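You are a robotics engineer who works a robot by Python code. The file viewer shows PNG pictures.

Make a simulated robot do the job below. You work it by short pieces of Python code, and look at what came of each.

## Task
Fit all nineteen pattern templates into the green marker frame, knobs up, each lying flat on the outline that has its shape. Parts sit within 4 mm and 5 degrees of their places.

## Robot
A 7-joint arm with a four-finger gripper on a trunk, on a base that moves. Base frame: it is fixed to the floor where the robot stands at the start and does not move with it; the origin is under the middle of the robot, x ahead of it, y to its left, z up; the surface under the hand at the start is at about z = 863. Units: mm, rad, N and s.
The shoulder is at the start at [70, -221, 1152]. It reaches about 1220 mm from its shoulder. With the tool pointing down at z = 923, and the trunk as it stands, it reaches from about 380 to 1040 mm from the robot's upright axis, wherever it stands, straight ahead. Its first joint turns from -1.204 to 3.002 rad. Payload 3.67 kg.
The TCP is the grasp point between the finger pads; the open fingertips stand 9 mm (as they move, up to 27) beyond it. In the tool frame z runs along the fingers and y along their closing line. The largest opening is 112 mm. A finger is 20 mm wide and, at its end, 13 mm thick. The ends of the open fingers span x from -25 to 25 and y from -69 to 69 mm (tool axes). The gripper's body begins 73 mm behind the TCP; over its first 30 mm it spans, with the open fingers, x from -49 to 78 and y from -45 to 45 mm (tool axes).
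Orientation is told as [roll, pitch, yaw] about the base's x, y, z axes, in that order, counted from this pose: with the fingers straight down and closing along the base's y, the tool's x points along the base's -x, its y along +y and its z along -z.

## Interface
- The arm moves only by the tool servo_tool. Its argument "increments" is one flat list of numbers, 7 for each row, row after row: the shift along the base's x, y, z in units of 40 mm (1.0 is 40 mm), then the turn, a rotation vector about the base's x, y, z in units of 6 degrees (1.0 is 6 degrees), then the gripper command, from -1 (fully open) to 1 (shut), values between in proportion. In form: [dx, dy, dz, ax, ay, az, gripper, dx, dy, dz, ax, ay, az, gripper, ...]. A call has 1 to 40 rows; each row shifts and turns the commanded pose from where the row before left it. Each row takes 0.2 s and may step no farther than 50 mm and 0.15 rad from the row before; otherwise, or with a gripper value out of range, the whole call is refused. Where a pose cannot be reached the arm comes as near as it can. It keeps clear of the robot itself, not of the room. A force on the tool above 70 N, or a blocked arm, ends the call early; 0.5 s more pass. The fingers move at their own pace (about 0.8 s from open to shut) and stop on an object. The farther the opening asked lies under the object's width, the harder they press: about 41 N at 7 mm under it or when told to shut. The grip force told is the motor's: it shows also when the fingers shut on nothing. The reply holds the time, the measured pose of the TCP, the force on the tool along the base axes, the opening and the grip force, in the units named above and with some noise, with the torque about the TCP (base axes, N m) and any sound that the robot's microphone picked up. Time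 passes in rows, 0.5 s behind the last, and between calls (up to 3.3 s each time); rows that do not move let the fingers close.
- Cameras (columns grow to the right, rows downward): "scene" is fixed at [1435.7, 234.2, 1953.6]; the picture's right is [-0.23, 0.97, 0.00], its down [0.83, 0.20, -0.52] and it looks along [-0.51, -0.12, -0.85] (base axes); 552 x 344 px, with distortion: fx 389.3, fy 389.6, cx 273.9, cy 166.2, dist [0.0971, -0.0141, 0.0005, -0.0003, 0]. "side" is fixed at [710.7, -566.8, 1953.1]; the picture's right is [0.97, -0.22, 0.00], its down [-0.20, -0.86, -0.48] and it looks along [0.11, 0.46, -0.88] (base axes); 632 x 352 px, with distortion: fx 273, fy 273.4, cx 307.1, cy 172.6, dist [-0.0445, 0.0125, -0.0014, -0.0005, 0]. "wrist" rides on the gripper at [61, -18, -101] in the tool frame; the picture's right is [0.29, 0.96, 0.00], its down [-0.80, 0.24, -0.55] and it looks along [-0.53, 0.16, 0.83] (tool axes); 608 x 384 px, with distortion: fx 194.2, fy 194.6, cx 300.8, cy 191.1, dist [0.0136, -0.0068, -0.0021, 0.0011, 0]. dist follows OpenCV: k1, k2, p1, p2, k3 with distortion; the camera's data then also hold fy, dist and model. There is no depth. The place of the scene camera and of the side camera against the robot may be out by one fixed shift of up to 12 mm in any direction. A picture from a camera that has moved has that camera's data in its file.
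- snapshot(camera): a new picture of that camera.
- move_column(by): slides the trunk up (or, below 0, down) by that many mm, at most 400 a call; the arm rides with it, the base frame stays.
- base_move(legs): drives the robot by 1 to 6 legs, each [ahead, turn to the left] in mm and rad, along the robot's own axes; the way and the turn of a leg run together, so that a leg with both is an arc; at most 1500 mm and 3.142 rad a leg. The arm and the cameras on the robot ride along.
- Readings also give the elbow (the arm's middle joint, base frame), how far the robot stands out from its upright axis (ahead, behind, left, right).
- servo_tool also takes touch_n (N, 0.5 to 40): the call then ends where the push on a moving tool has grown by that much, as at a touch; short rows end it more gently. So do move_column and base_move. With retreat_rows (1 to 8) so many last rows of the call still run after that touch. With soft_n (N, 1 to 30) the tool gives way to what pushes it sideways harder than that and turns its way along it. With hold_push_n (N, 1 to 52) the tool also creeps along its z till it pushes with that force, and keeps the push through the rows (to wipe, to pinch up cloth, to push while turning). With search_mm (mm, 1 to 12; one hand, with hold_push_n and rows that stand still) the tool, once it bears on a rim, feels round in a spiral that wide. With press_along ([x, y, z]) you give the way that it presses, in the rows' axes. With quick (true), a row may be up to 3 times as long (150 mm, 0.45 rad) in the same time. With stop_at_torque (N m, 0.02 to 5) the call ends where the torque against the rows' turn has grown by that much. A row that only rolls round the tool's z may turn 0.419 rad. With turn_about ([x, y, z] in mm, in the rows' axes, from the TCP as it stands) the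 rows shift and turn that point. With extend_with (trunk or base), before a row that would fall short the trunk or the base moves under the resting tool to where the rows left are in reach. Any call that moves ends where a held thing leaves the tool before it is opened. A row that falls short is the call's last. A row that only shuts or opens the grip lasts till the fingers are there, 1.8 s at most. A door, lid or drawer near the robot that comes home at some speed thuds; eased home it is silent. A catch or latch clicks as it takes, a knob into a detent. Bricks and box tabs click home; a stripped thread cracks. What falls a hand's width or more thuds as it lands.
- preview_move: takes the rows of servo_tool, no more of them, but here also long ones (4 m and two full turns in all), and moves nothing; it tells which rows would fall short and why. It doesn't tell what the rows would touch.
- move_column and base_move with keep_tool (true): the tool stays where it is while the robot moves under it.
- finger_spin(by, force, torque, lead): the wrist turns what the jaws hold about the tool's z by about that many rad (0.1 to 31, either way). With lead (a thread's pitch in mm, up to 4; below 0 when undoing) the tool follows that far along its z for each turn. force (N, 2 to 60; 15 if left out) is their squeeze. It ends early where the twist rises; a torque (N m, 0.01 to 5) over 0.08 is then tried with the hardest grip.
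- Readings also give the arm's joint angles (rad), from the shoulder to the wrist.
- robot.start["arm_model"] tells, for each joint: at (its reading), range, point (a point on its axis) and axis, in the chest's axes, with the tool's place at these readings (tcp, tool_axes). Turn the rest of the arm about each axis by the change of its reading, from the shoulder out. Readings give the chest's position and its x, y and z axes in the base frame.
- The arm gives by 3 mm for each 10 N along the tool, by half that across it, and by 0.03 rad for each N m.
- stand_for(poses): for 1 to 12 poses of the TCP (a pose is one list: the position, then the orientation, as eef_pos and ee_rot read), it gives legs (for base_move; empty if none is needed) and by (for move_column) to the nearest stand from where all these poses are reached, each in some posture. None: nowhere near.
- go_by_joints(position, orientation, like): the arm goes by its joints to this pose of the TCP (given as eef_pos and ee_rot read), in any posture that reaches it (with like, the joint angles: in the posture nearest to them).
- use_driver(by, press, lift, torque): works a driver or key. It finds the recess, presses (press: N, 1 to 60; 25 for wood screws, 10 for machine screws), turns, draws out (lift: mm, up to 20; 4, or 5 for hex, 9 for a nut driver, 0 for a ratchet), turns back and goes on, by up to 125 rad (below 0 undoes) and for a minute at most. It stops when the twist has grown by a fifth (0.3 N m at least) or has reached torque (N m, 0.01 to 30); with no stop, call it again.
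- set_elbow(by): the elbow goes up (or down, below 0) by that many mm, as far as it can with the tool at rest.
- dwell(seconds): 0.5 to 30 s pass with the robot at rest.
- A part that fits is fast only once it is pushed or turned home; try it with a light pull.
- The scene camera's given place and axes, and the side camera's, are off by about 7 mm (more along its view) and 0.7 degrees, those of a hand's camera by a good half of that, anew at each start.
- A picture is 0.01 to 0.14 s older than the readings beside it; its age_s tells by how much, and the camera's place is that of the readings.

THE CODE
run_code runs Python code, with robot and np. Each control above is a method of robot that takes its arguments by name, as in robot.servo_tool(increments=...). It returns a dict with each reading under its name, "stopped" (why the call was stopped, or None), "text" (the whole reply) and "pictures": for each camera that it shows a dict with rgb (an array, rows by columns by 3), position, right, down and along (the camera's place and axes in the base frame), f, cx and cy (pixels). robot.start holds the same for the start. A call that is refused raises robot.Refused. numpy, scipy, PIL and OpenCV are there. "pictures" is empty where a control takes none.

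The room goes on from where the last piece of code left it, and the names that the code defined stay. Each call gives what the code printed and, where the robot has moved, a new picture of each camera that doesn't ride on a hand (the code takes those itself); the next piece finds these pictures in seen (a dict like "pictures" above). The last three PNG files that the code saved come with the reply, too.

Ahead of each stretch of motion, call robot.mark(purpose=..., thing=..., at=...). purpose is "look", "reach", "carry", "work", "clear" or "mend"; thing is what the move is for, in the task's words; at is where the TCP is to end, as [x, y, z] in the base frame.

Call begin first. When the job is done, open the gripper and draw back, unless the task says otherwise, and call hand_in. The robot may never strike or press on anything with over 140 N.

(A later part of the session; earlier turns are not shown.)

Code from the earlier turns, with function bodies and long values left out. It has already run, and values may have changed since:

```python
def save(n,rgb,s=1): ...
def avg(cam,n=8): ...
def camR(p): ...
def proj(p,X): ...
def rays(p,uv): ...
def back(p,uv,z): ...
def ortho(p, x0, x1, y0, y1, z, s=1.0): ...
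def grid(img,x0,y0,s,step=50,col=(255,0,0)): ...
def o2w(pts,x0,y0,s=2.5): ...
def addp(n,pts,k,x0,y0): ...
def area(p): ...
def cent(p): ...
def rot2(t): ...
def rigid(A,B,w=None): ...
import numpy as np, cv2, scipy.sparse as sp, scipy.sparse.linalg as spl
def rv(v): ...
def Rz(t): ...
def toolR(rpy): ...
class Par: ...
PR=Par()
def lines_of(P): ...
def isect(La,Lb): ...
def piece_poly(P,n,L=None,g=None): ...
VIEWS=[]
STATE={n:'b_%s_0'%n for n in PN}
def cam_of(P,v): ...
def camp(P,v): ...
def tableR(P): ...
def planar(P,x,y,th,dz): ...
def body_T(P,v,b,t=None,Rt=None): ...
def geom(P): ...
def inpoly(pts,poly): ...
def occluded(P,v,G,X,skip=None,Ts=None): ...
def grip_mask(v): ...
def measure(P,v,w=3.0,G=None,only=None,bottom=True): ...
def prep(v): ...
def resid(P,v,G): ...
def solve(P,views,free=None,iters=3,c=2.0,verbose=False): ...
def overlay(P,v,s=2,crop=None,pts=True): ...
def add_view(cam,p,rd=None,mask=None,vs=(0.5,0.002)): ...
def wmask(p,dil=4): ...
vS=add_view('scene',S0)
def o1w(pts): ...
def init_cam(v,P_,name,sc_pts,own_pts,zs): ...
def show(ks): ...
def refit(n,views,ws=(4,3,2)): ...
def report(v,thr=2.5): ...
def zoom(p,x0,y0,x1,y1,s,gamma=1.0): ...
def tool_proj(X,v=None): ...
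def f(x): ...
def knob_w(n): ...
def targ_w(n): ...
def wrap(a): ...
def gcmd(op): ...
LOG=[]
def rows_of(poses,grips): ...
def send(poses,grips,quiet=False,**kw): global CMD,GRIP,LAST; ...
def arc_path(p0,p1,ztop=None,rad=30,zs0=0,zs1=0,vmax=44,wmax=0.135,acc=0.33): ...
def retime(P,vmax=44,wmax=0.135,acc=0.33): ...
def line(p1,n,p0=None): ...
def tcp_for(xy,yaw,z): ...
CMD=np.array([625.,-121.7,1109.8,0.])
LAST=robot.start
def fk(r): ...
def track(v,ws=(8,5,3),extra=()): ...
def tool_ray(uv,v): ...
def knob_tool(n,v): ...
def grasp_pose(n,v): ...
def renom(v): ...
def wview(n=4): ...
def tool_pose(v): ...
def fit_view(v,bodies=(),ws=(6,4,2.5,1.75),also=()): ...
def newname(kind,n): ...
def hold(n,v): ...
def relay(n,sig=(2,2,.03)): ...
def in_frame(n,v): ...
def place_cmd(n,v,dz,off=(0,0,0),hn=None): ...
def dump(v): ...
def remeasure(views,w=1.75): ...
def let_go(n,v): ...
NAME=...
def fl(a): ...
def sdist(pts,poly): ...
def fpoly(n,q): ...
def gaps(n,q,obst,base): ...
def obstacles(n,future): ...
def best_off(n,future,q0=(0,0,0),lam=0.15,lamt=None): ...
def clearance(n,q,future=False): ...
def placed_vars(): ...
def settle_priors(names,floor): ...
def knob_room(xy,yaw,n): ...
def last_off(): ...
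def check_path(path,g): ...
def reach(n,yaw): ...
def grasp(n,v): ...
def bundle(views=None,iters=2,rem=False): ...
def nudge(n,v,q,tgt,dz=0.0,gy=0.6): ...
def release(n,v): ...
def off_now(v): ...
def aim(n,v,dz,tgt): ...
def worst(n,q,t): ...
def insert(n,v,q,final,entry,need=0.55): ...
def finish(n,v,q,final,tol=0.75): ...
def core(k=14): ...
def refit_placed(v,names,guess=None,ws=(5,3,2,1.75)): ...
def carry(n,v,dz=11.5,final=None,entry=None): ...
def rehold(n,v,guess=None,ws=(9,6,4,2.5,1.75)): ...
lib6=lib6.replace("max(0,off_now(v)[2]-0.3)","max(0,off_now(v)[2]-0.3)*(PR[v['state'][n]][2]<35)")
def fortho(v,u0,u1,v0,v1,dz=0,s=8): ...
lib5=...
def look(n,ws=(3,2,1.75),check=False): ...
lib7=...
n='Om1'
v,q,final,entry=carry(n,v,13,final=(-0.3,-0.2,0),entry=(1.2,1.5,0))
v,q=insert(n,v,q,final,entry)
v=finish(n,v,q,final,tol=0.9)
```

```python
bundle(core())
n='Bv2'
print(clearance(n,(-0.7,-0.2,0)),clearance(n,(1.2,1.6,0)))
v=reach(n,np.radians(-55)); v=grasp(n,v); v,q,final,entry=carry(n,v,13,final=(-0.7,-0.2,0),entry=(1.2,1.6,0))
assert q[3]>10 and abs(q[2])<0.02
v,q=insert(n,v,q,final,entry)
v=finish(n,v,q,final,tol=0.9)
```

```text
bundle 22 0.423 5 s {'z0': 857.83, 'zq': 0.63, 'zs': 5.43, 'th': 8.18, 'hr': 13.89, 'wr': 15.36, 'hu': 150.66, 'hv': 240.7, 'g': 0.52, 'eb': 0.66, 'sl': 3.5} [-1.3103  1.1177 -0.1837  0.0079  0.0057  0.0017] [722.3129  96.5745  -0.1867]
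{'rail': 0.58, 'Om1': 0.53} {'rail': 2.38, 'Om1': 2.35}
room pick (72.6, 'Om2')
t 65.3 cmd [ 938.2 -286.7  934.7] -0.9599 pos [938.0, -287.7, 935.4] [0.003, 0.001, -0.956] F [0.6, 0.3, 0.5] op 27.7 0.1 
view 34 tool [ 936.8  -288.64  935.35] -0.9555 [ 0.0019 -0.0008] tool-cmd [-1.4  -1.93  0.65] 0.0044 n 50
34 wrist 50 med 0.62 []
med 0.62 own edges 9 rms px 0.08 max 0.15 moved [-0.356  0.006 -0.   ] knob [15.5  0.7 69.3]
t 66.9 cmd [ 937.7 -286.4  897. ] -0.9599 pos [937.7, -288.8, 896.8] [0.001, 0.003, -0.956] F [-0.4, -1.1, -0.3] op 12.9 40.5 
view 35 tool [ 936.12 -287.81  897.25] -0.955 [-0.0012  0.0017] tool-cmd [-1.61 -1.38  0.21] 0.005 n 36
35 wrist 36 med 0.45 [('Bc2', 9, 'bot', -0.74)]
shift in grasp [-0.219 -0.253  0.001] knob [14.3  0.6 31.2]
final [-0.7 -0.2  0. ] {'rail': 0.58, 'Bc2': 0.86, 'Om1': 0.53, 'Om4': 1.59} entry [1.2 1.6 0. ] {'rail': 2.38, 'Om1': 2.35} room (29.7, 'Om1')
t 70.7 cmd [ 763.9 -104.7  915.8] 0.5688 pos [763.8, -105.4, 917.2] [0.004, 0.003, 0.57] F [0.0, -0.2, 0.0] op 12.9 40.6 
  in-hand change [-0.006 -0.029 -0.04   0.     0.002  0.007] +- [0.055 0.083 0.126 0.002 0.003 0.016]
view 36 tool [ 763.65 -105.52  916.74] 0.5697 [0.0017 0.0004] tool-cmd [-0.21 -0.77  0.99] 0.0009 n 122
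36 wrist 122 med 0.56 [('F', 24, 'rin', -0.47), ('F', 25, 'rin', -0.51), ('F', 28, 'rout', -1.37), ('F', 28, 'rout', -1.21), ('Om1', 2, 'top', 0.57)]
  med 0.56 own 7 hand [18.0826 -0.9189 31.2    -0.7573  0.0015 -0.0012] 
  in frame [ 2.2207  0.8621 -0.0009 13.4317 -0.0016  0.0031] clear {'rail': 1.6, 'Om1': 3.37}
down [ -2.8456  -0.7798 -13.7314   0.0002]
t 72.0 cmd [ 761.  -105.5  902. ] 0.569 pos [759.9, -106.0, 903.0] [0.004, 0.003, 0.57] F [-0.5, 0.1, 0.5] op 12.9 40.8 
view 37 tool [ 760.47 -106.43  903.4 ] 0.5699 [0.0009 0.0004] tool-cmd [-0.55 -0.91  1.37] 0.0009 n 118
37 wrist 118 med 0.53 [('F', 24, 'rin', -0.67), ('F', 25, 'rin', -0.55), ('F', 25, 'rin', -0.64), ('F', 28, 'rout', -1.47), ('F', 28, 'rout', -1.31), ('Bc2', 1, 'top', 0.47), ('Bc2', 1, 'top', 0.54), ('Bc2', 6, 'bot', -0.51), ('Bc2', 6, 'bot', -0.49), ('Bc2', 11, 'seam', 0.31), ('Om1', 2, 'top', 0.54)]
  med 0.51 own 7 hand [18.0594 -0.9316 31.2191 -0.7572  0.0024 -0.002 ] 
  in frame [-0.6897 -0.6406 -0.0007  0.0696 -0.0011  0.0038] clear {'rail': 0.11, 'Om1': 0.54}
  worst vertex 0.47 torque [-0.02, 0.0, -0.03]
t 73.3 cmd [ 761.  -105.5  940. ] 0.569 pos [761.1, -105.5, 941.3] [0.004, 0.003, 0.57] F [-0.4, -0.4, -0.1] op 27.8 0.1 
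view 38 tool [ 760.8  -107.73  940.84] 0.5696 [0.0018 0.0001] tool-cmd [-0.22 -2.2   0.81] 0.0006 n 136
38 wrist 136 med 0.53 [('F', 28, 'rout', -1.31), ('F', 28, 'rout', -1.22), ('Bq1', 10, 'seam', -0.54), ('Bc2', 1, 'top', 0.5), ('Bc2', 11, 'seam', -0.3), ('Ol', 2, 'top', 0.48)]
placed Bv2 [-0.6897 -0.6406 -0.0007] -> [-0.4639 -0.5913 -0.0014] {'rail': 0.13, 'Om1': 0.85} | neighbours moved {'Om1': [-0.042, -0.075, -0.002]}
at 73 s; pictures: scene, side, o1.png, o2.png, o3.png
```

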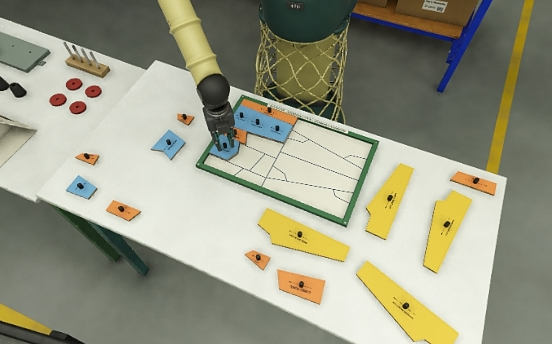

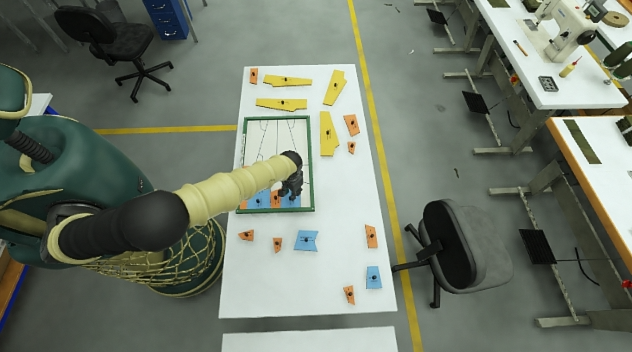

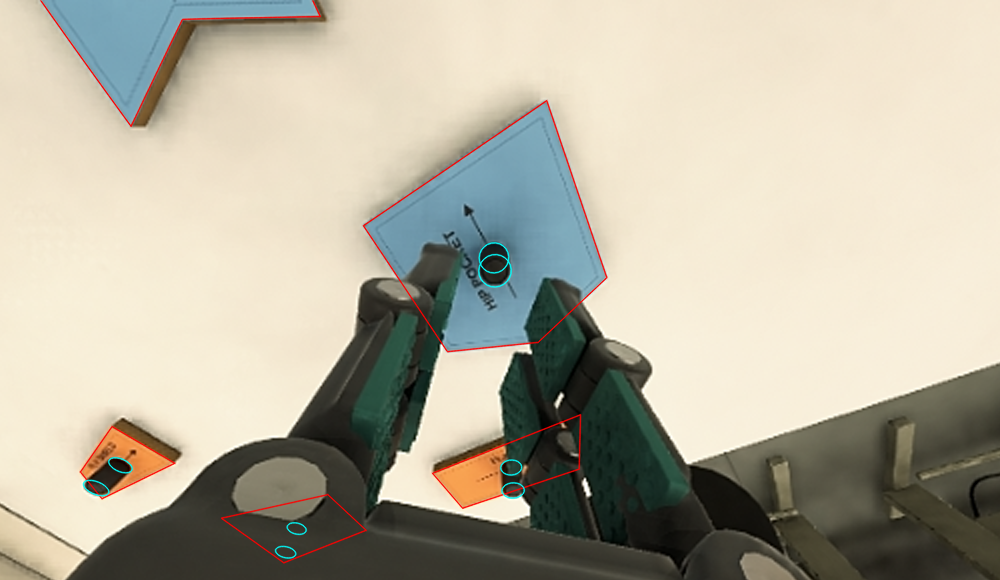

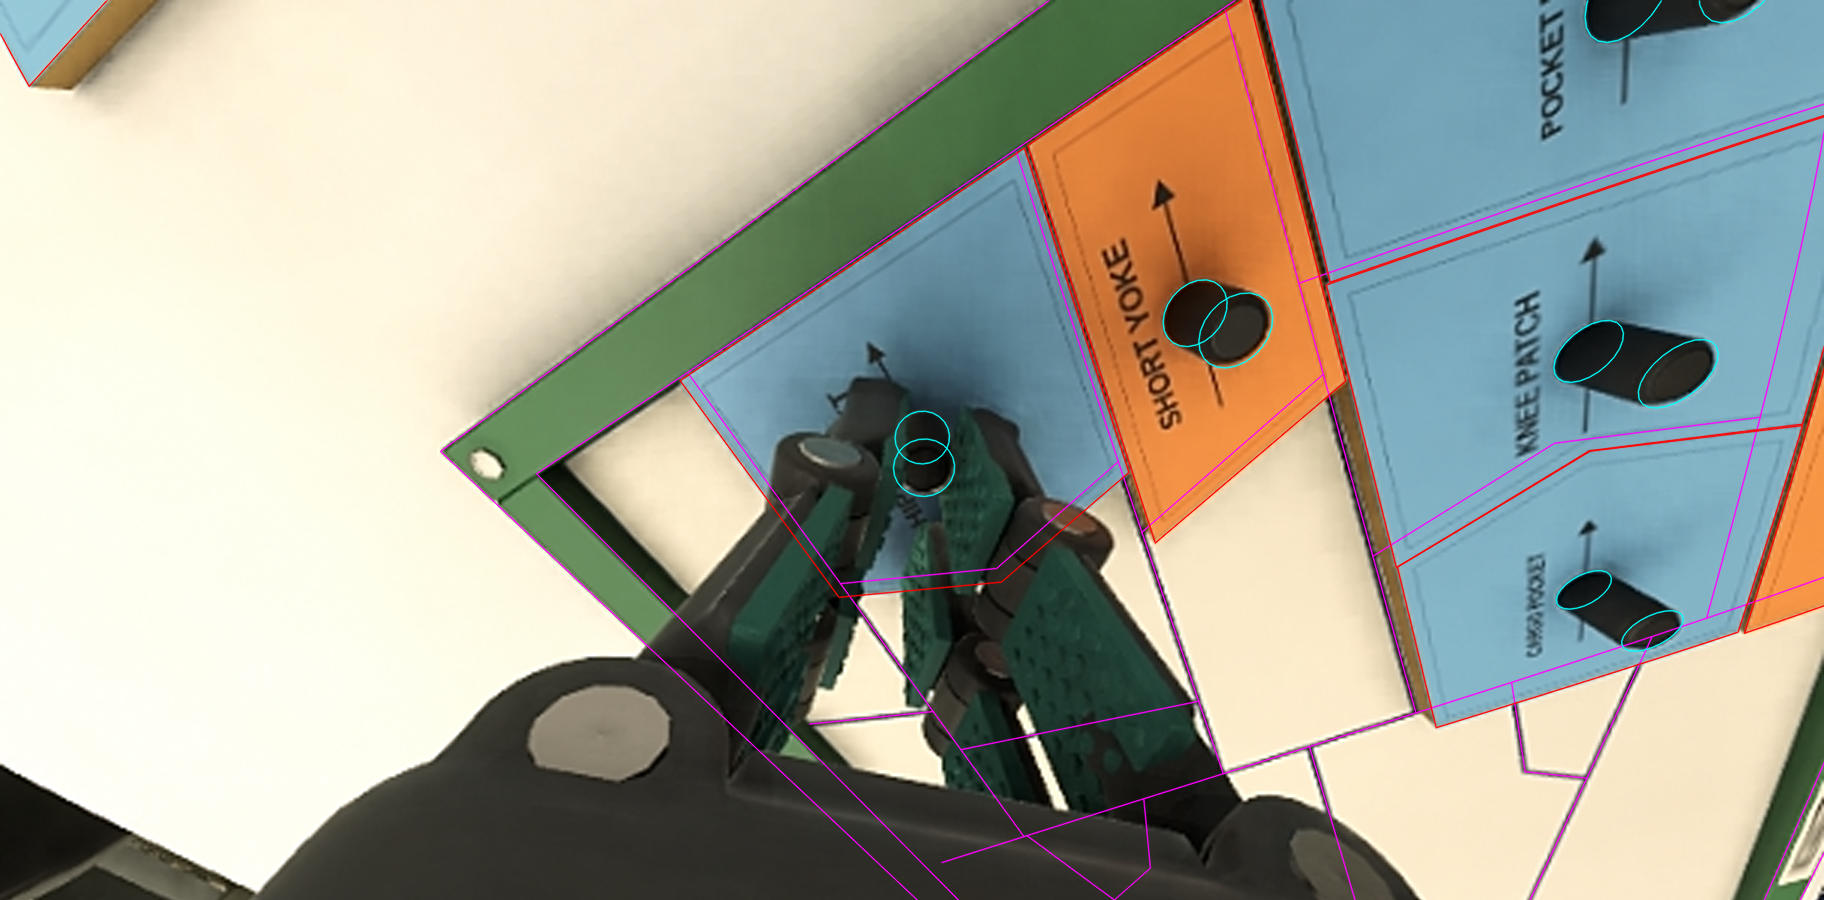

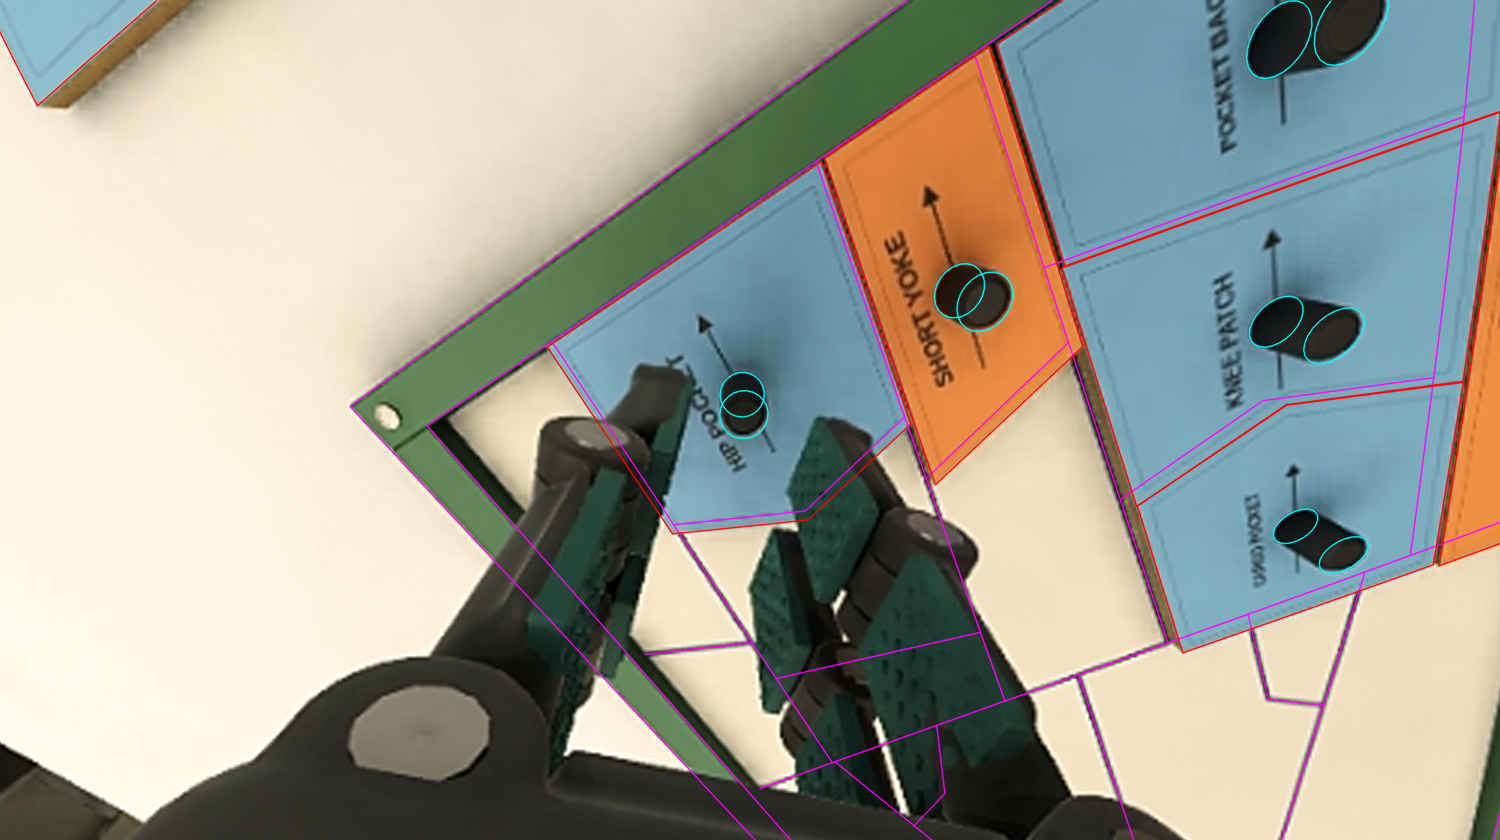

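```python
bundle(core())
YAW=dict(Om4=-100,Om3=-5,Bc2=33,Bq2=-55,Om2=-100,Y4=-28,Os4=-15,Os3=-95,Y2=76,Y1=-14,Os1=36,Os2=-13,Y3=69)
def turn_of(n): return wrap(PR['fp'][2]-PR[STATE[n]][2])
def pose6(xy,yaw,z): p=tcp_for(xy,yaw,z); return [float(p[0]),float(p[1]),z,0.,0.,float(yaw)]
picks={n:pose6(knob_w(n),np.radians(y),898.) for n,y in YAW.items()}
places={n:pose6(targ_w(n),np.radians(y)+turn_of(n),903.) for n,y in YAW.items()}
ps=[picks[k] for k in('Om4','Om3','Bq2','Om2','Y4','Os3','Os1','Y3')]+[places[k] for k in('Y4','Os3','Om4','Os4')]
r=robot.stand_for(poses=ps); print(r['text'])
f=PR['fp']; nrm=np.array([np.cos(f[2]),np.sin(f[2])])
e=back(camp(PR,vS),np.array([[156.3,60.3],[506,177.5]]),PR['z0']); print(e,e[:,:2]@nrm)
for turn,ahead in((0.9,150),(0.95,170),(1.0,190),(0.8,180),(0.7,190),(1.1,150),(0.9,200)):
    b=ahead*np.array([np.cos(turn),np.sin(turn)]); sh=b+rot2(turn)@[70,-221]
    d={k:round(np.hypot(p[0]-sh[0],p[1]-sh[1])) for k,p in picks.items()}; d2={k:round(np.hypot(p[0]-sh[0],p[1]-sh[1])) for k,p in places.items()}
    print(turn,ahead,np.round(b),np.round(sh),'edge',round(e[0,:2]@nrm-b@nrm),sorted(d.items(),key=lambda x:-x[1])[:4],min(d.values()),sorted(d2.items(),key=lambda x:x[1])[:3],'hand->',np.round(b+rot2(turn)@CMD[:2]))
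print(LAST['text'])
```

```text
bundle 24 0.414 8 s {'z0': 857.85, 'zq': 0.71, 'zs': 5.41, 'th': 8.19, 'hr': 13.91, 'wr': 15.28, 'hu': 150.77, 'hv': 240.84, 'g': 0.52, 'eb': 0.68, 'sl': 3.52} [-1.2388  0.9855 -0.215   0.0081  0.0054  0.0015] [722.2774  96.6047  -0.1865]
legs: [[0.0, 0.785], [318.2, 0.0], [0.0, -0.524]]
by: 200.0
[[ 411.93561811 -496.63676539  857.84867402]
 [ 649.49840579  768.83932645  857.84867402]] [496.87368524 495.68834515]
0.9 150 [ 93. 117.] [310.  35.] edge 427 [('Y4', 937), ('Bq2', 879), ('Om3', 856), ('Om2', 823)] 355 [('Os3', 351), ('Y4', 386), ('Om3', 411)] hand-> [649. 648.]
0.95 170 [ 99. 138.] [319.  67.] edge 425 [('Y4', 914), ('Bq2', 892), ('Om3', 840), ('Os3', 835)] 372 [('Os3', 335), ('Y4', 363), ('Om3', 405)] hand-> [627. 696.]
1.0 190 [103. 160.] [326.  99.] edge 426 [('Bq2', 908), ('Y4', 893), ('Os3', 854), ('Om2', 842)] 394 [('Os3', 324), ('Y4', 343), ('Om3', 405)] hand-> [603. 743.]
0.8 180 [125. 129.] [333.  25.] edge 398 [('Y4', 922), ('Bq2', 855), ('Om3', 836), ('Om2', 799)] 332 [('Os3', 332), ('Y4', 371), ('Om3', 388)] hand-> [731. 602.]
0.7 190 [145. 122.] [341.  -2.] edge 377 [('Y4', 928), ('Om3', 835), ('Bq2', 832), ('Y3', 803)] 307 [('Os3', 333), ('Om3', 379), ('Y4', 379)] hand-> [795. 532.]
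1.1 150 [ 68. 134.] [297.  96.] edge 455 [('Bq2', 928), ('Y4', 921), ('Os3', 871), ('Om2', 865)] 409 [('Os3', 354), ('Y4', 372), ('Om3', 433)] hand-> [507. 764.]
0.9 200 [124. 157.] [341.  74.] edge 404 [('Y4', 891), ('Bq2', 880), ('Os3', 826), ('Om3', 818)] 365 [('Os3', 313), ('Y4', 340), ('Om3', 385)] hand-> [680. 687.]
time: 73.3
eef_pos: [761.1, -105.5, 941.3]
ee_rot: [0.004, 0.003, 0.57]
contact_force: [-0.4, -0.4, -0.1]
ft_torque: [0.0, -0.03, -0.01]
opening: 27.8
finger_force: 0.1
joint angles: [2.288, 0.286, 0.524, 1.742, -0.791, -0.852, 0.192]
elbow: [469.4, -349.9, 1459.2]
joints allow a turn about the tool's z of: [3.142, -3.491]
trunk travel left (down, up): [-600.0, 240.0]
robot x, y, heading: [-2.0, -1.1, -0.002]
stands out: [831.0, 280.0, 300.0, 438.0]
chest position: [0.3, -0.3, 1151.9]
chest axes: [[1.0, 0.0, -0.0003], [0.0, 1.0, 0.0004], [0.0003, -0.0004, 1.0]]
at 73 s; pictures: scene, side
```

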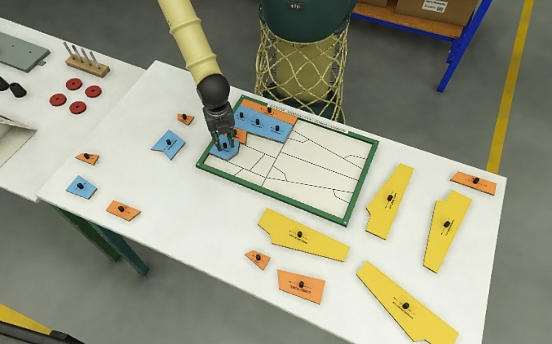

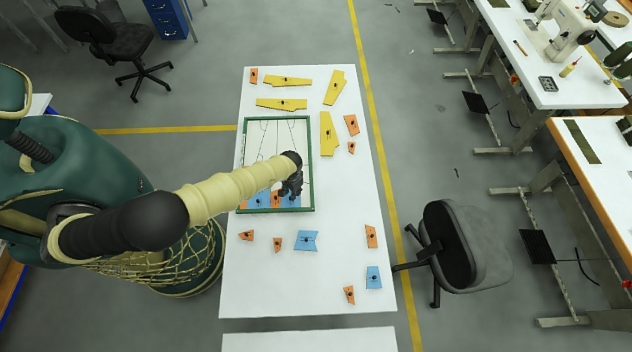

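```python
def test_stand(sh,hd):
    b=np.array(sh)-rot2(hd)@[70,-221]; print('base',np.round(b),'legs',np.round([np.arctan2(b[1],b[0]),np.hypot(*b),hd-np.arctan2(b[1],b[0])],3),'edge',round(496-b@nrm))
    def tr(p,dz=0): return np.r_[rot2(-hd)@(np.array(p[:2])-b),p[2]+dz,p[5]-hd]
    for n in YAW:
        a,c=picks[n],places[n]; path=[tr(a,45),tr(a),tr(a,60),tr(c,55),tr(c)]
        try: t=robot.preview_move(increments=rows_of(path,[0.5]*5))['text']
        except robot.Refused as ex: t='refused '+str(ex)
        print(n,t[:330].replace('\n',' | '))
test_stand((298,62),0.5)
```

```text
base [131. 222.] legs [  1.04  257.907  -0.54 ] edge 409
Om4 every row is in reach
Om3 every row is in reach
Bc2 every row is in reach
Bq2 every row is in reach
Om2 every row is in reach
Y4 every row is in reach
Os4 every row is in reach
Os3 would fall short: row 4, 5 (row 4: joint 4 at its end (1 is at the shoulder); short by 82.0 mm and 0.332 rad; the last pose is in reach with the trunk moved by 150.0 mm; with extend_with the robot looks for a place from which the rows are in reach)
Y2 every row is in reach
Y1 every row is in reach
Os1 would fall short: row 1, 2, 3, 4 (row 1: joint 1, 4 at its end (1 is at the shoulder); short by 314.0 mm and 0.175 rad; another posture of the arm reaches the last pose; with extend_with the robot looks for a place from which the rows are in reach)
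Os2 every row is in reach
Y3 every row is in reach
at 73 s; pictures: scene, side
```

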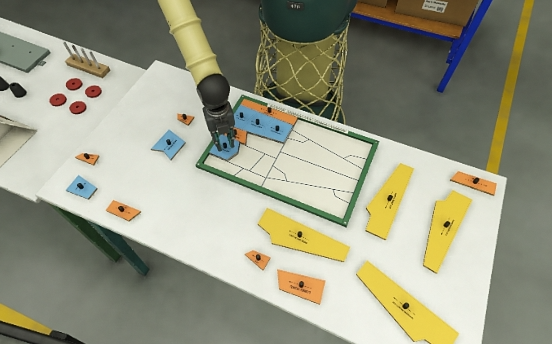

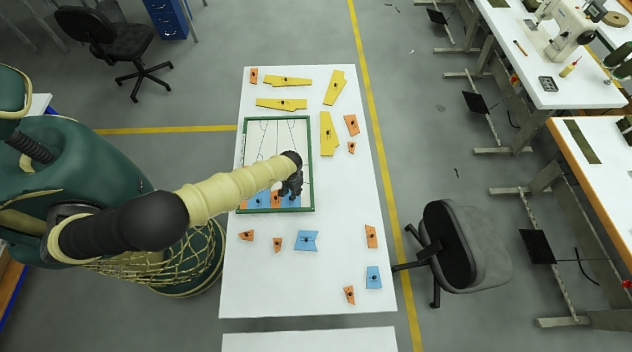

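```python
def test_stand(sh,hd,up=0,names=None):
    b=np.array(sh)-rot2(hd)@[70,-221]; print('== base',np.round(b),'up',up,'legs',np.round([np.arctan2(b[1],b[0]),np.hypot(*b),hd-np.arctan2(b[1],b[0])],3),'edge',round(496-b@nrm))
    def tr(p,dz=0): return np.r_[rot2(-hd)@(np.array(p[:2])-b),p[2]+dz-up,p[5]-hd]
    for n in names or YAW:
        a,c=picks[n],places[n]; mid=(tr(a,60)+tr(c,55))/2; path=[tr(places['Y1'],50),tr(a,45),tr(a),tr(a,60),mid,tr(c,55),tr(c)]
        try: t=robot.preview_move(increments=rows_of(path,[0.5]*7))['text']
        except robot.Refused as ex: t='refused '+str(ex)
        if 'every row' not in t: print(n,t[:230].replace('\n',' | '))
test_stand((298,62),0.5,0)
test_stand((298,62),0.5,150)
test_stand((290,85),0.4,150)
test_stand((280,90),0.4,100)
test_stand((270,100),0.4,0)
test_stand((290,85),0.4,200)
```

```text
== base [131. 222.] up 0 legs [  1.04  257.907  -0.54 ] edge 409
Os3 would fall short: row 6, 7 (row 6: joint 4 at its end (1 is at the shoulder); short by 82.0 mm and 0.332 rad; the last pose is in reach with the trunk moved by 150.0 mm; with extend_with the robot looks for a place from which the 
Os1 would fall short: row 2, 3, 4 (row 2: joint 1, 4 at its end (1 is at the shoulder); short by 209.0 mm and 0.367 rad; another posture of the arm reaches the last pose; with extend_with the robot looks for a place from which the row
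== base [131. 222.] up 150 legs [  1.04  257.907  -0.54 ] edge 409
Os3 would fall short: row 6 (row 6: joint 4 at its end (1 is at the shoulder); short by 22.0 mm and 0.087 rad; another posture of the arm reaches the last pose; with extend_with the robot looks for a place from which the rows are in r
== base [139. 261.] up 150 legs [  1.081 296.185  -0.681] edge 407
== base [129. 266.] up 100 legs [  1.118 296.098  -0.718] edge 418
Os3 would fall short: row 6 (row 6: joint 4 at its end (1 is at the shoulder); short by 12.0 mm and 0.052 rad; another posture of the arm reaches the last pose; with extend_with the robot looks for a place from which the rows are in r
== base [119. 276.] up 0 legs [  1.163 301.016  -0.763] edge 430
== base [139. 261.] up 200 legs [  1.081 296.185  -0.681] edge 407
at 73 s; pictures: scene, side
```

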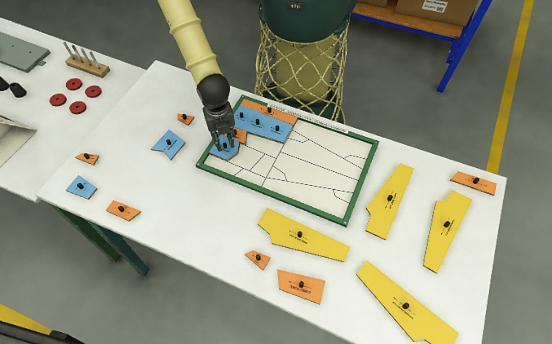

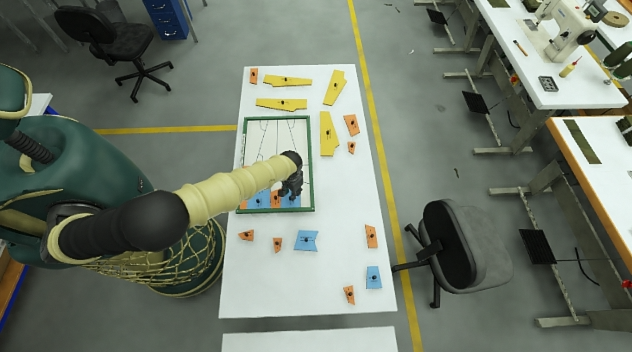

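```python
n='Om3'
robot.mark(purpose='reach',thing=NAME[n],at=fl(picks[n]))
before=LAST
r=robot.base_move(legs=[[0,1.167],[298,0],[0,-0.767]]); print(r['text']); LAST=r
b0=np.array(before['robot x, y, heading']); b1=np.array(r['robot x, y, heading'])
CMD=np.r_[b1[:2]+rot2(b1[2]-b0[2])@(CMD[:2]-b0[:2]),CMD[2],CMD[3]+b1[2]-b0[2]]; print(CMD)
v=wview(); print(v['t']); save('o1.png',overlay(PR,v,2))
```

```text
time: 80.3
eef_pos: [857.6, 471.4, 941.2]
ee_rot: [0.003, 0.002, 0.973]
contact_force: [0.0, 0.1, -0.1]
ft_torque: [-0.02, -0.02, 0.02]
opening: 27.8
finger_force: 0.0
joint angles: [2.29, 0.284, 0.522, 1.742, -0.787, -0.85, 0.19]
elbow: [684.7, 135.7, 1461.3]
trunk travel left (down, up): [-600.0, 240.0]
robot x, y, heading: [122.3, 269.7, 0.4]
stands out: [831.0, 280.0, 300.0, 437.0]
chest position: [117.4, 272.0, 1152.8]
chest axes: [[0.9203, 0.3912, -0.0004], [-0.3912, 0.9203, 0.0], [0.0003, 0.0002, 1.0]]
[865.3496763  472.13819254 940.02593814   0.97101339]
[858.36608815 470.61457793 941.43732814]
at 80 s; pictures: scene, side, o1.png
```

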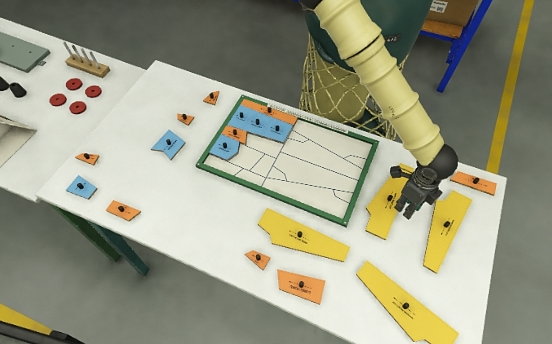

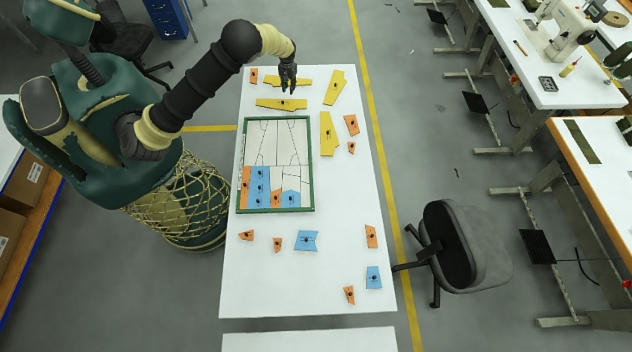

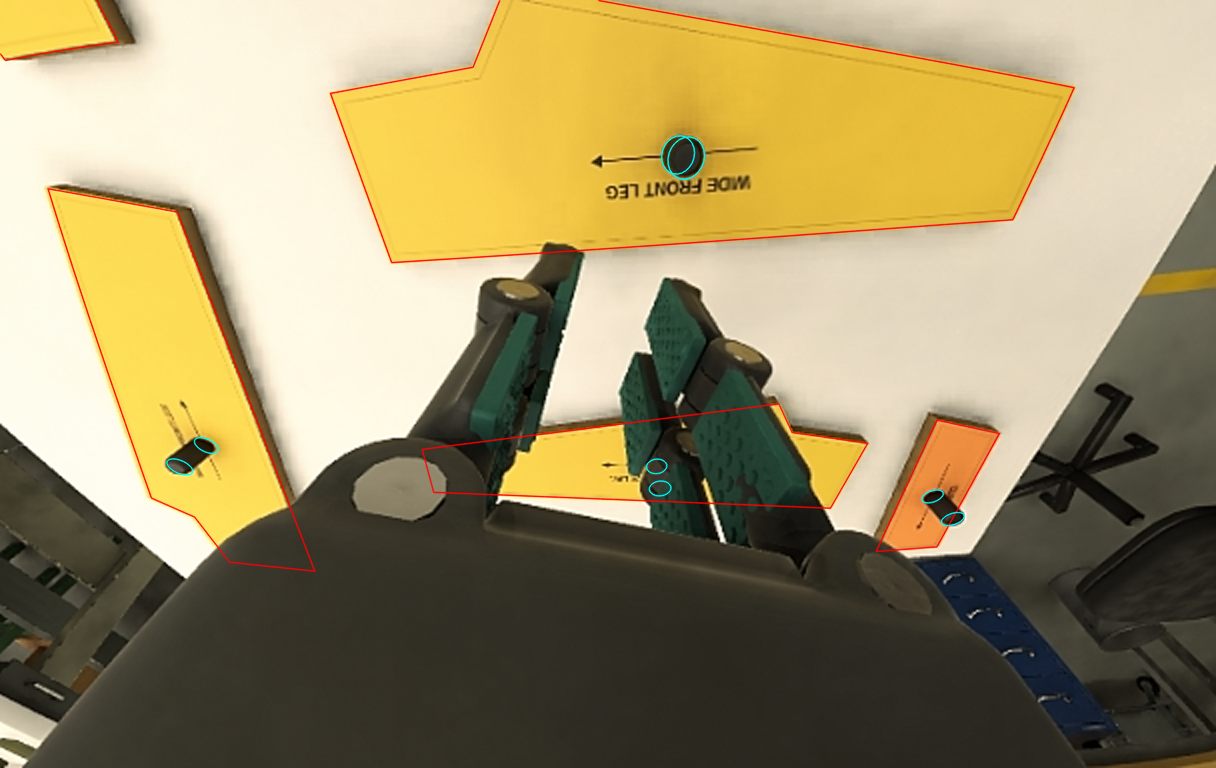

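```python
print(fit_view(v,[])); tp,_=tool_pose(v); CMD=tp-np.array([-1.0,-0.5,0.8,0.001]); v['cmd']=CMD.copy(); dump(v); report(v)
OFFS=[np.array([-1.0,-0.5,0.8,0.001])]
bundle(core())
n='Om3'
fin=(-0.4,-0.7,0); ent=(1.2,2.0,0)
print(clearance(n,fin),clearance(n,ent))
v=reach(n,np.radians(YAW[n])); v=grasp(n,v); v,q,final,entry=carry(n,v,13,final=fin,entry=ent); print(LAST['joint angles'])
```

```text
0.9544800958758328
view 39 tool [858.67 470.77 940.7 ] 0.9729 [0.0042 0.0026] tool-cmd [-1.  -0.5  0.8] 0.001 n 78
39 wrist 78 med 0.95 [('Y2', 4, 'top', -0.48), ('Y2', 16, 'seam', -0.29), ('Y4', 5, 'top', 0.58), ('Y4', 5, 'top', 0.65), ('Y4', 12, 'seam', 0.31), ('Y4', 17, 'seam', 0.28), ('Y4', 17, 'seam', 0.39)]
bundle 24 0.428 6 s {'z0': 857.92, 'zq': 0.73, 'zs': 5.4, 'th': 8.18, 'hr': 13.92, 'wr': 15.27, 'hu': 150.78, 'hv': 240.82, 'g': 0.52, 'eb': 0.7, 'sl': 3.52} [-1.2634  0.9604 -0.2078  0.0079  0.0054  0.0015] [722.2801  96.5945  -0.1865]
{'Bc1': 0.56, 'Om1': 0.87, 'Bv1': 0.49} {'Bc1': 2.34, 'Om1': 2.78, 'Bv1': 2.27}
room pick (99, None)
t 83.9 cmd [1146.7  221.3  934.7] -0.0873 pos [1143.7, 219.9, 936.7] [0.004, 0.006, -0.089] F [-0.1, 0.2, 0.1] op 27.8 0.0 
view 40 tool [1144.39  219.97  936.69] -0.0904 [0.0056 0.005 ] tool-cmd [-2.31 -1.38  1.95] -0.0031 n 62
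40 wrist 62 med 0.62 []
med 0.62 own edges 8 rms px 0.06 max 0.14 moved [-0.099 -0.256 -0.002] knob [13.6  0.4 70.7]
t 85.9 cmd [1147.8  220.8  895.6] -0.0873 pos [1145.4, 220.2, 896.4] [0.008, 0.004, -0.089] F [0.3, 0.2, -0.7] op 12.9 41.0 
view 41 tool [1145.99  219.83  896.42] -0.0902 [0.0083 0.0092] tool-cmd [-1.85 -0.99  0.78] -0.0029 n 46
41 wrist 46 med 0.83 [('Os4', 4, 'bot', -0.53)]
shift in grasp [1.069 0.046 0.   ] knob [14.2  0.6 30.5]
final [-0.4 -0.7  0. ] {'Bc1': 0.56, 'Bc2': 1.25, 'Om1': 0.87, 'Bv1': 0.49, 'Bq2': 1.25, 'Y1': 1.59, 'Y2': 1.59} entry [1.2 2.  0. ] {'Bc1': 2.34, 'Om1': 2.78, 'Bv1': 2.27} room (55.1, 'Bv1')
t 90.2 cmd [722.    6.3 914.8] -0.2164 pos [719.3, 5.9, 917.2] [-0.001, 0.004, -0.218] F [0.1, 0.3, 0.4] op 12.9 40.6 
  in-hand change [-0.538  0.013 12.862  0.041  0.014 -0.018] +- [0.068 0.176 0.09  0.002 0.008 0.005]
  MOVED IN THE GRIP
view 42 tool [720.39   5.77 916.39] -0.2162 [-0.002  0.004] tool-cmd [-1.62 -0.54  1.59] 0.0002 n 146
42 wrist 146 med 0.47 [('Bv1', 0, 'top', -0.92), ('Bv1', 0, 'top', -0.78), ('Bv1', 1, 'top', -0.99), ('Bv1', 10, 'seam', -0.48), ('Bv1', 10, 'seam', -0.4), ('Bv1', 11, 'seam', -0.68), ('Bv1', 11, 'seam', -1.14), ('Bv1', 12, 'seam', 0.31)]
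  med 0.47 own 8 hand [15.2285 -1.6598 43.3593  0.0704  0.0071 -0.0279] 
  in frame [1.2431 1.493  0.0406 0.8459 0.0242 0.0037] clear {'Bc1': 2.9, 'Om1': 0.46, 'Bv1': -0.18}
[2.862, 0.559, -0.431, 2.332, -0.906, -0.461, 0.866]
at 90 s; pictures: scene, side, o1.png, o2.png
```

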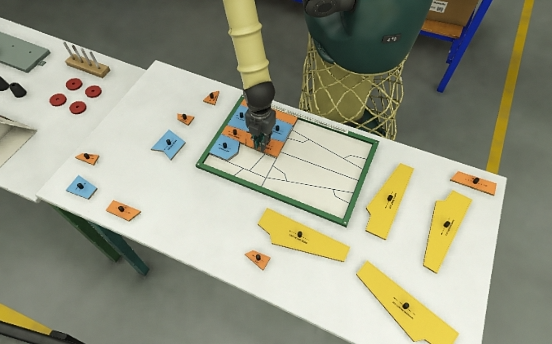

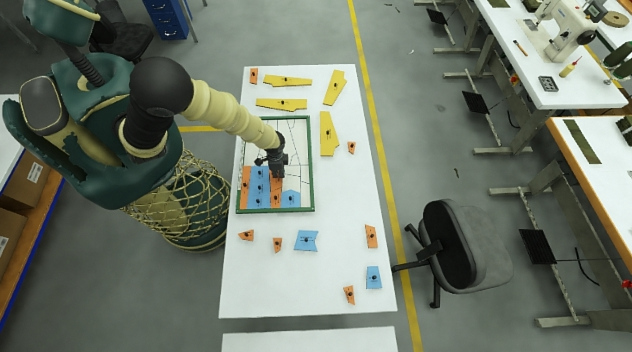

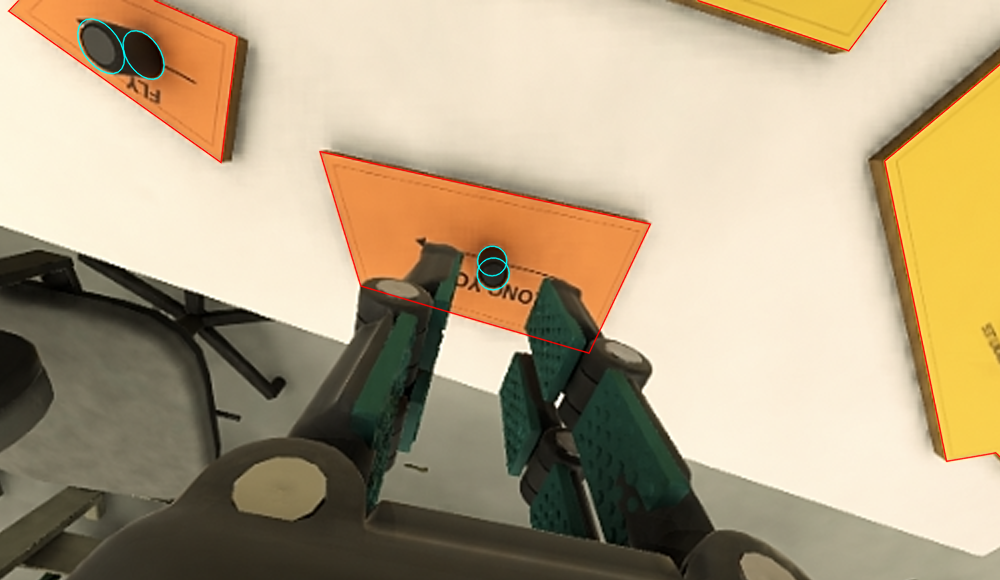

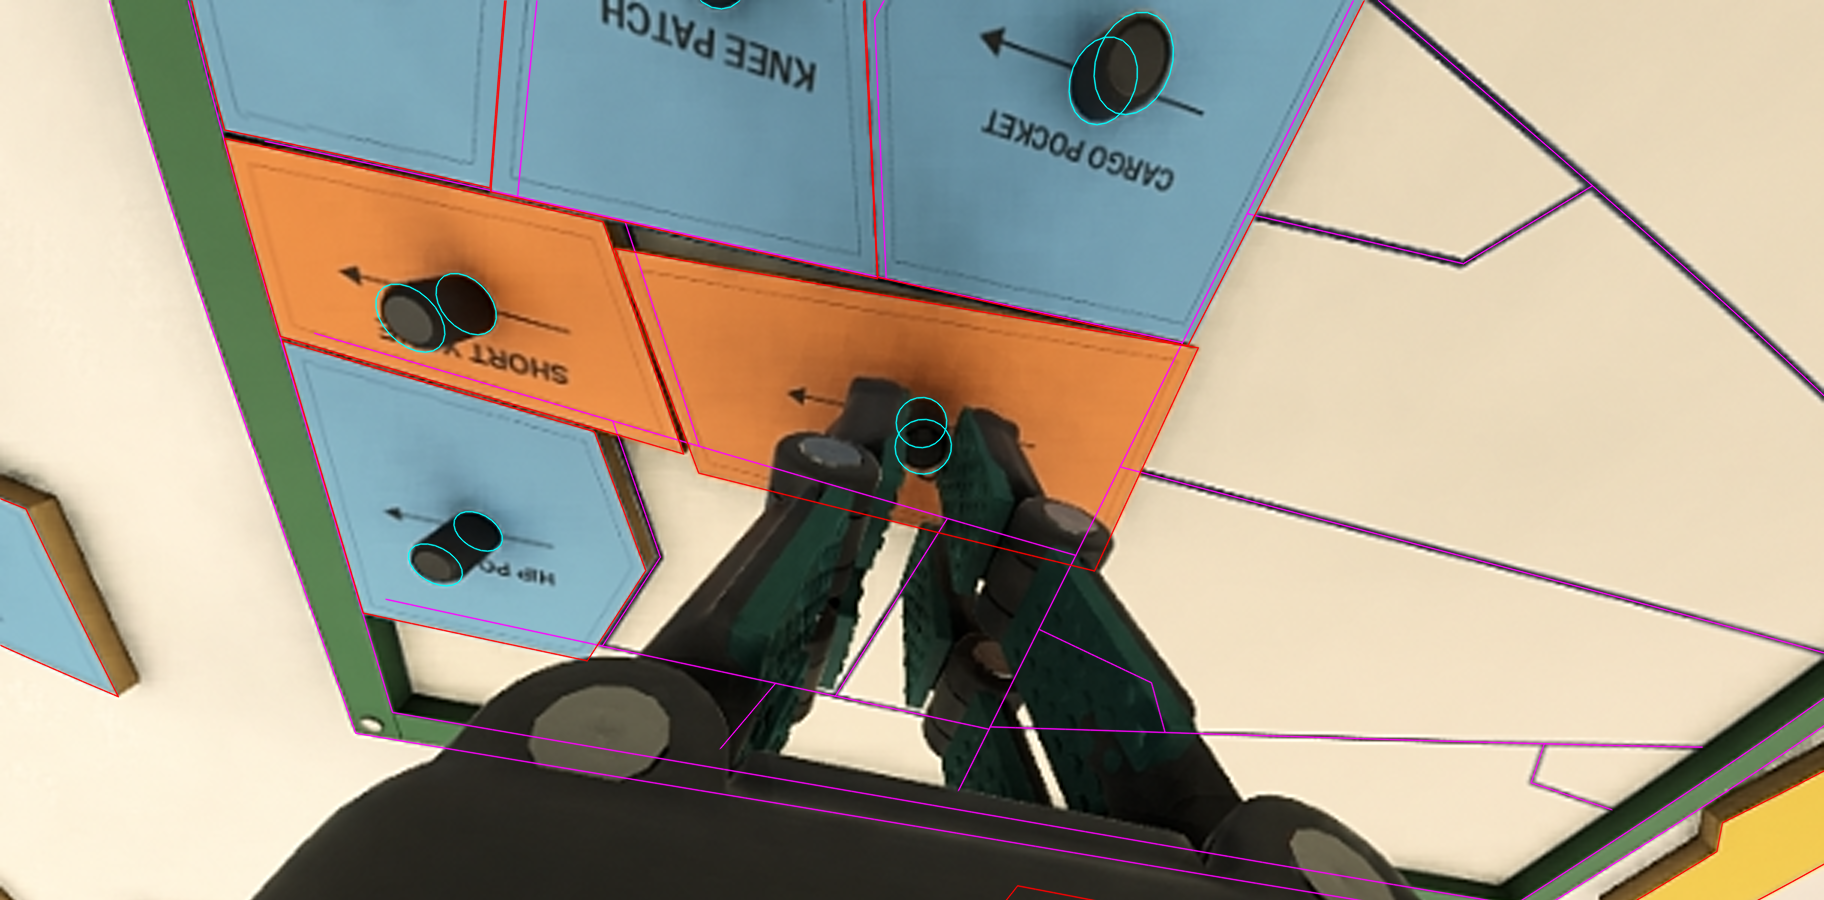

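```python
for i,(a,b) in enumerate(zip(LOG[:-1],LOG[1:])):
    D=np.linalg.norm(b['cmd'][:2]-a['cmd'][:2])
    if D>100:
        car=a['op']<20
        try: N=len(arc_path(a['cmd'],b['cmd'],ztop=b['cmd'][2]+42,zs0=22,zs1=16))+1 if car else len(arc_path(a['cmd'],b['cmd'],ztop=max(a['cmd'][2],b['cmd'][2])+8))
        except Exception as e: N=-1
        print('carry' if car else 'reach',round(D),N,'dt',round(b['t']-a['t'],1),'extra',round(b['t']-a['t']-N*.2-.4,1),'dq',np.round(np.array(b['q'])-a['q'],2))
print(LAST['text'])
save('o1.png',np.hstack([zoom(VIEWS[41]['p'],265,110,365,245,7,0.55),zoom(v['p'],265,110,365,245,7,0.55)]))
```

```text
carry 344 14 dt 2.9 extra -0.3 dq [-0.11 -0.3   0.55 -0.24 -0.09 -0.19 -0.14]
reach 369 12 dt 2.8 extra 0.0 dq [-0.54  0.04 -0.13 -1.13  0.07 -0.58 -0.06]
carry 433 16 dt 3.4 extra -0.2 dq [ 0.62 -0.15  0.14  1.25  0.09  0.66  0.35]
reach 467 14 dt 3.2 extra -0.0 dq [-0.08  0.59 -0.5  -0.29 -0.32 -0.19 -0.5 ]
carry 372 14 dt 3.1 extra -0.1 dq [ 0.05 -0.48  0.37  0.24  0.21  0.14  0.39]
reach 391 13 dt 3.8 extra 0.8 dq [-0.37  0.46  0.03 -0.78 -0.36 -0.49 -1.07]
carry 482 18 dt 4.6 extra 0.6 dq [ 0.32 -0.58  0.14  0.62  0.31  0.38  2.05]
reach 528 17 dt 3.9 extra 0.1 dq [-0.25  0.88 -0.01 -0.44 -0.72 -0.44 -2.07]
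carry 386 17 dt 3.7 extra -0.1 dq [ 0.2  -0.68 -0.1   0.41  0.52  0.4   1.83]
reach 298 10 dt 2.6 extra 0.2 dq [-0.33  0.16 -0.05 -0.72  0.02 -0.37 -0.21]
carry 251 17 dt 3.8 extra -0.0 dq [ 0.17  0.04  0.29  0.55 -0.42  0.12 -0.9 ]
reach 506 15 dt 10.6 extra 7.2 dq [-0.18  0.17 -0.25 -0.62  0.26 -0.21  0.32]
carry 477 17 dt 4.3 extra 0.5 dq [ 0.8   0.1  -0.72  1.22 -0.36  0.56  0.35]
time: 90.2
eef_pos: [719.3, 5.9, 917.2]
ee_rot: [-0.001, 0.004, -0.218]
contact_force: [0.1, 0.3, 0.4]
ft_torque: [-0.04, 0.07, -0.02]
opening: 12.9
finger_force: 40.6
joint angles: [2.862, 0.559, -0.431, 2.332, -0.906, -0.461, 0.866]
elbow: [518.3, -110.5, 1558.3]
joints allow a turn about the tool's z of: [4.189, -4.014]
trunk travel left (down, up): [-600.0, 240.0]
robot x, y, heading: [122.3, 269.7, 0.4]
stands out: [517.0, 280.0, 300.0, 600.0]
chest position: [116.5, 271.5, 1152.0]
chest axes: [[0.9202, 0.3914, -0.0001], [-0.3914, 0.9202, 0.0004], [0.0003, -0.0004, 1.0]]
at 90 s; pictures: o1.png
```

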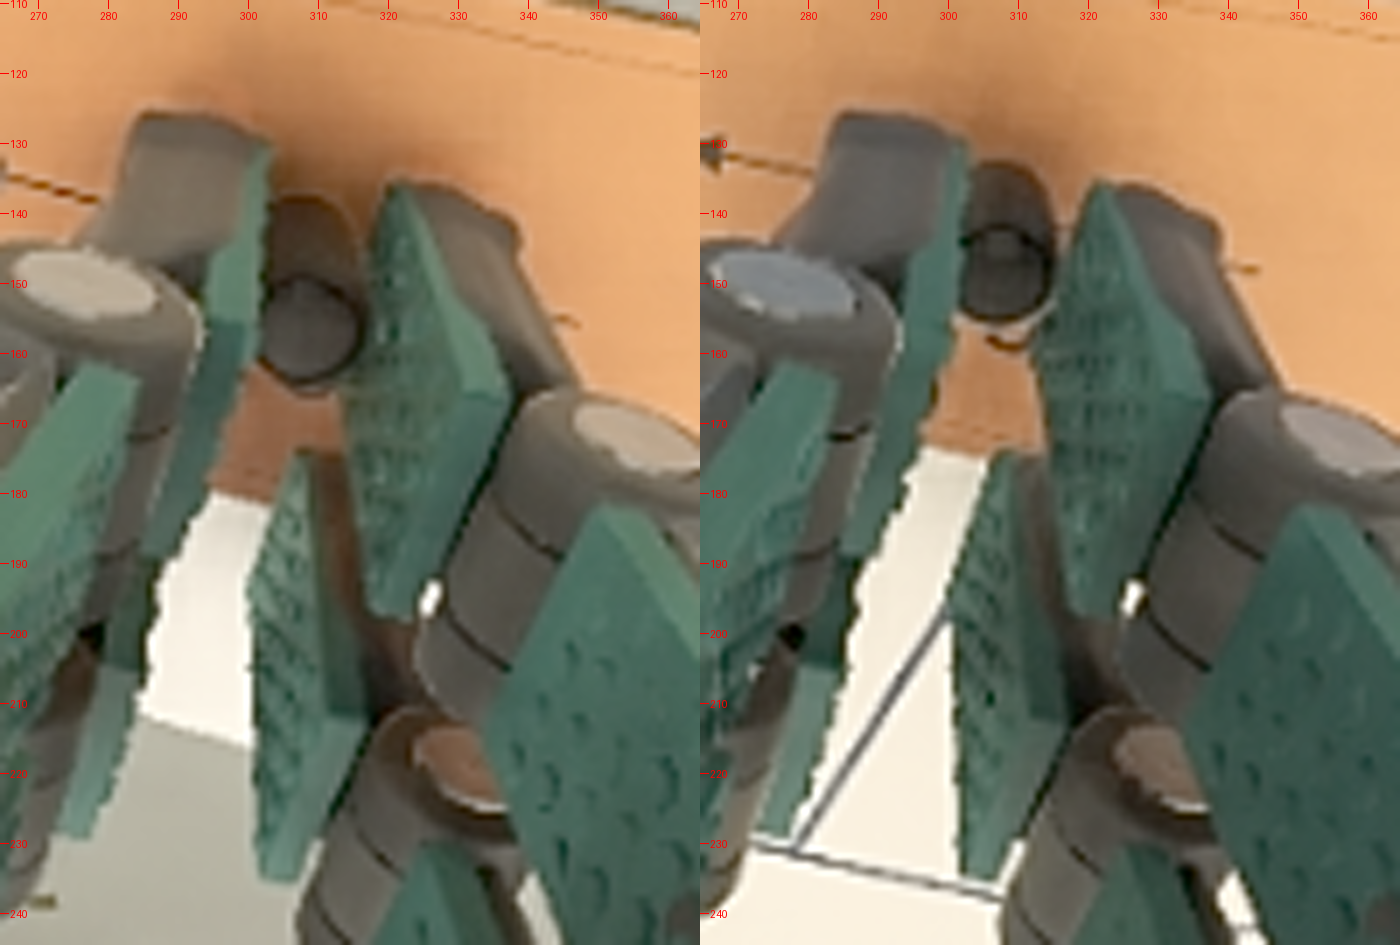

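```python
n='Om3'; OFFS.append(off_now(v))
b=relay('Bv1',(1,1,.015)); v['state']['Bv1']=b; fit_view(v,[b,STATE[n]],ws=(2.5,1.75)); report(v); print(PR[b],np.round(in_frame(n,v),4)); settle_priors([b],[.05,.05,.0007])
goal=place_cmd(n,v,0,(-0.4,-0.6,0)); goal[2]=CMD[2]-0.3; print(goal-CMD)
mid=CMD+(goal-CMD)*[.3,.3,.3,.7]
r=send([(CMD+mid)/2,mid,(mid+goal)/2,goal,goal],[1.0]*5,touch_n=6)
v,q=look(n,check=True); save('o2.png',overlay(PR,v,3,(0,0,608,300),pts=False))
```

```text
42 wrist 146 med 0.42 []
[-0.65749374 -1.83421409  0.00160137] [1.2276 1.5499 0.0404 0.8889 0.0238 0.0032]
[-2.07542611 -2.43299412 -0.3        -0.04040986]
t 91.6 cmd [719.9   3.9 914.5] -0.2568 pos [719.3, 3.5, 915.7] [0.004, 0.003, -0.256] F [-0.4, 0.7, 0.7] op 12.9 40.8 
  in-hand change [ 0.292 -0.246 -0.125  0.007 -0.01   0.022] +- [0.068 0.176 0.095 0.002 0.008 0.005]
view 43 tool [718.72   2.9  915.63] -0.2568 [0.0031 0.0047] tool-cmd [-1.22 -0.98  1.13] 0.0 n 144
43 wrist 144 med 0.49 [('F', 24, 'rin', 0.46), ('Om1', 0, 'top', -0.58), ('Om1', 2, 'top', 0.73), ('Om1', 8, 'seam', -0.62), ('Om1', 9, 'seam', 0.62), ('Om1', 9, 'seam', 0.41), ('Om1', 10, 'seam', 0.5), ('Om3', 1, 'top', -0.48), ('Om3', 9, 'seam', -0.38), ('Om3', 11, 'seam', 0.79), ('Om3', 11, 'seam', 0.33)]
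  med 0.4 own 7 hand [15.3726 -1.8366 43.5292  0.0769  0.0111 -0.0298] 
  in frame [-0.081  -0.9598  0.0064 -0.0813  0.0261  0.0125] clear {'Bc1': 0.94, 'Om1': 0.22, 'Bv1': 1.18}
at 92 s; pictures: scene, side, o2.png
```

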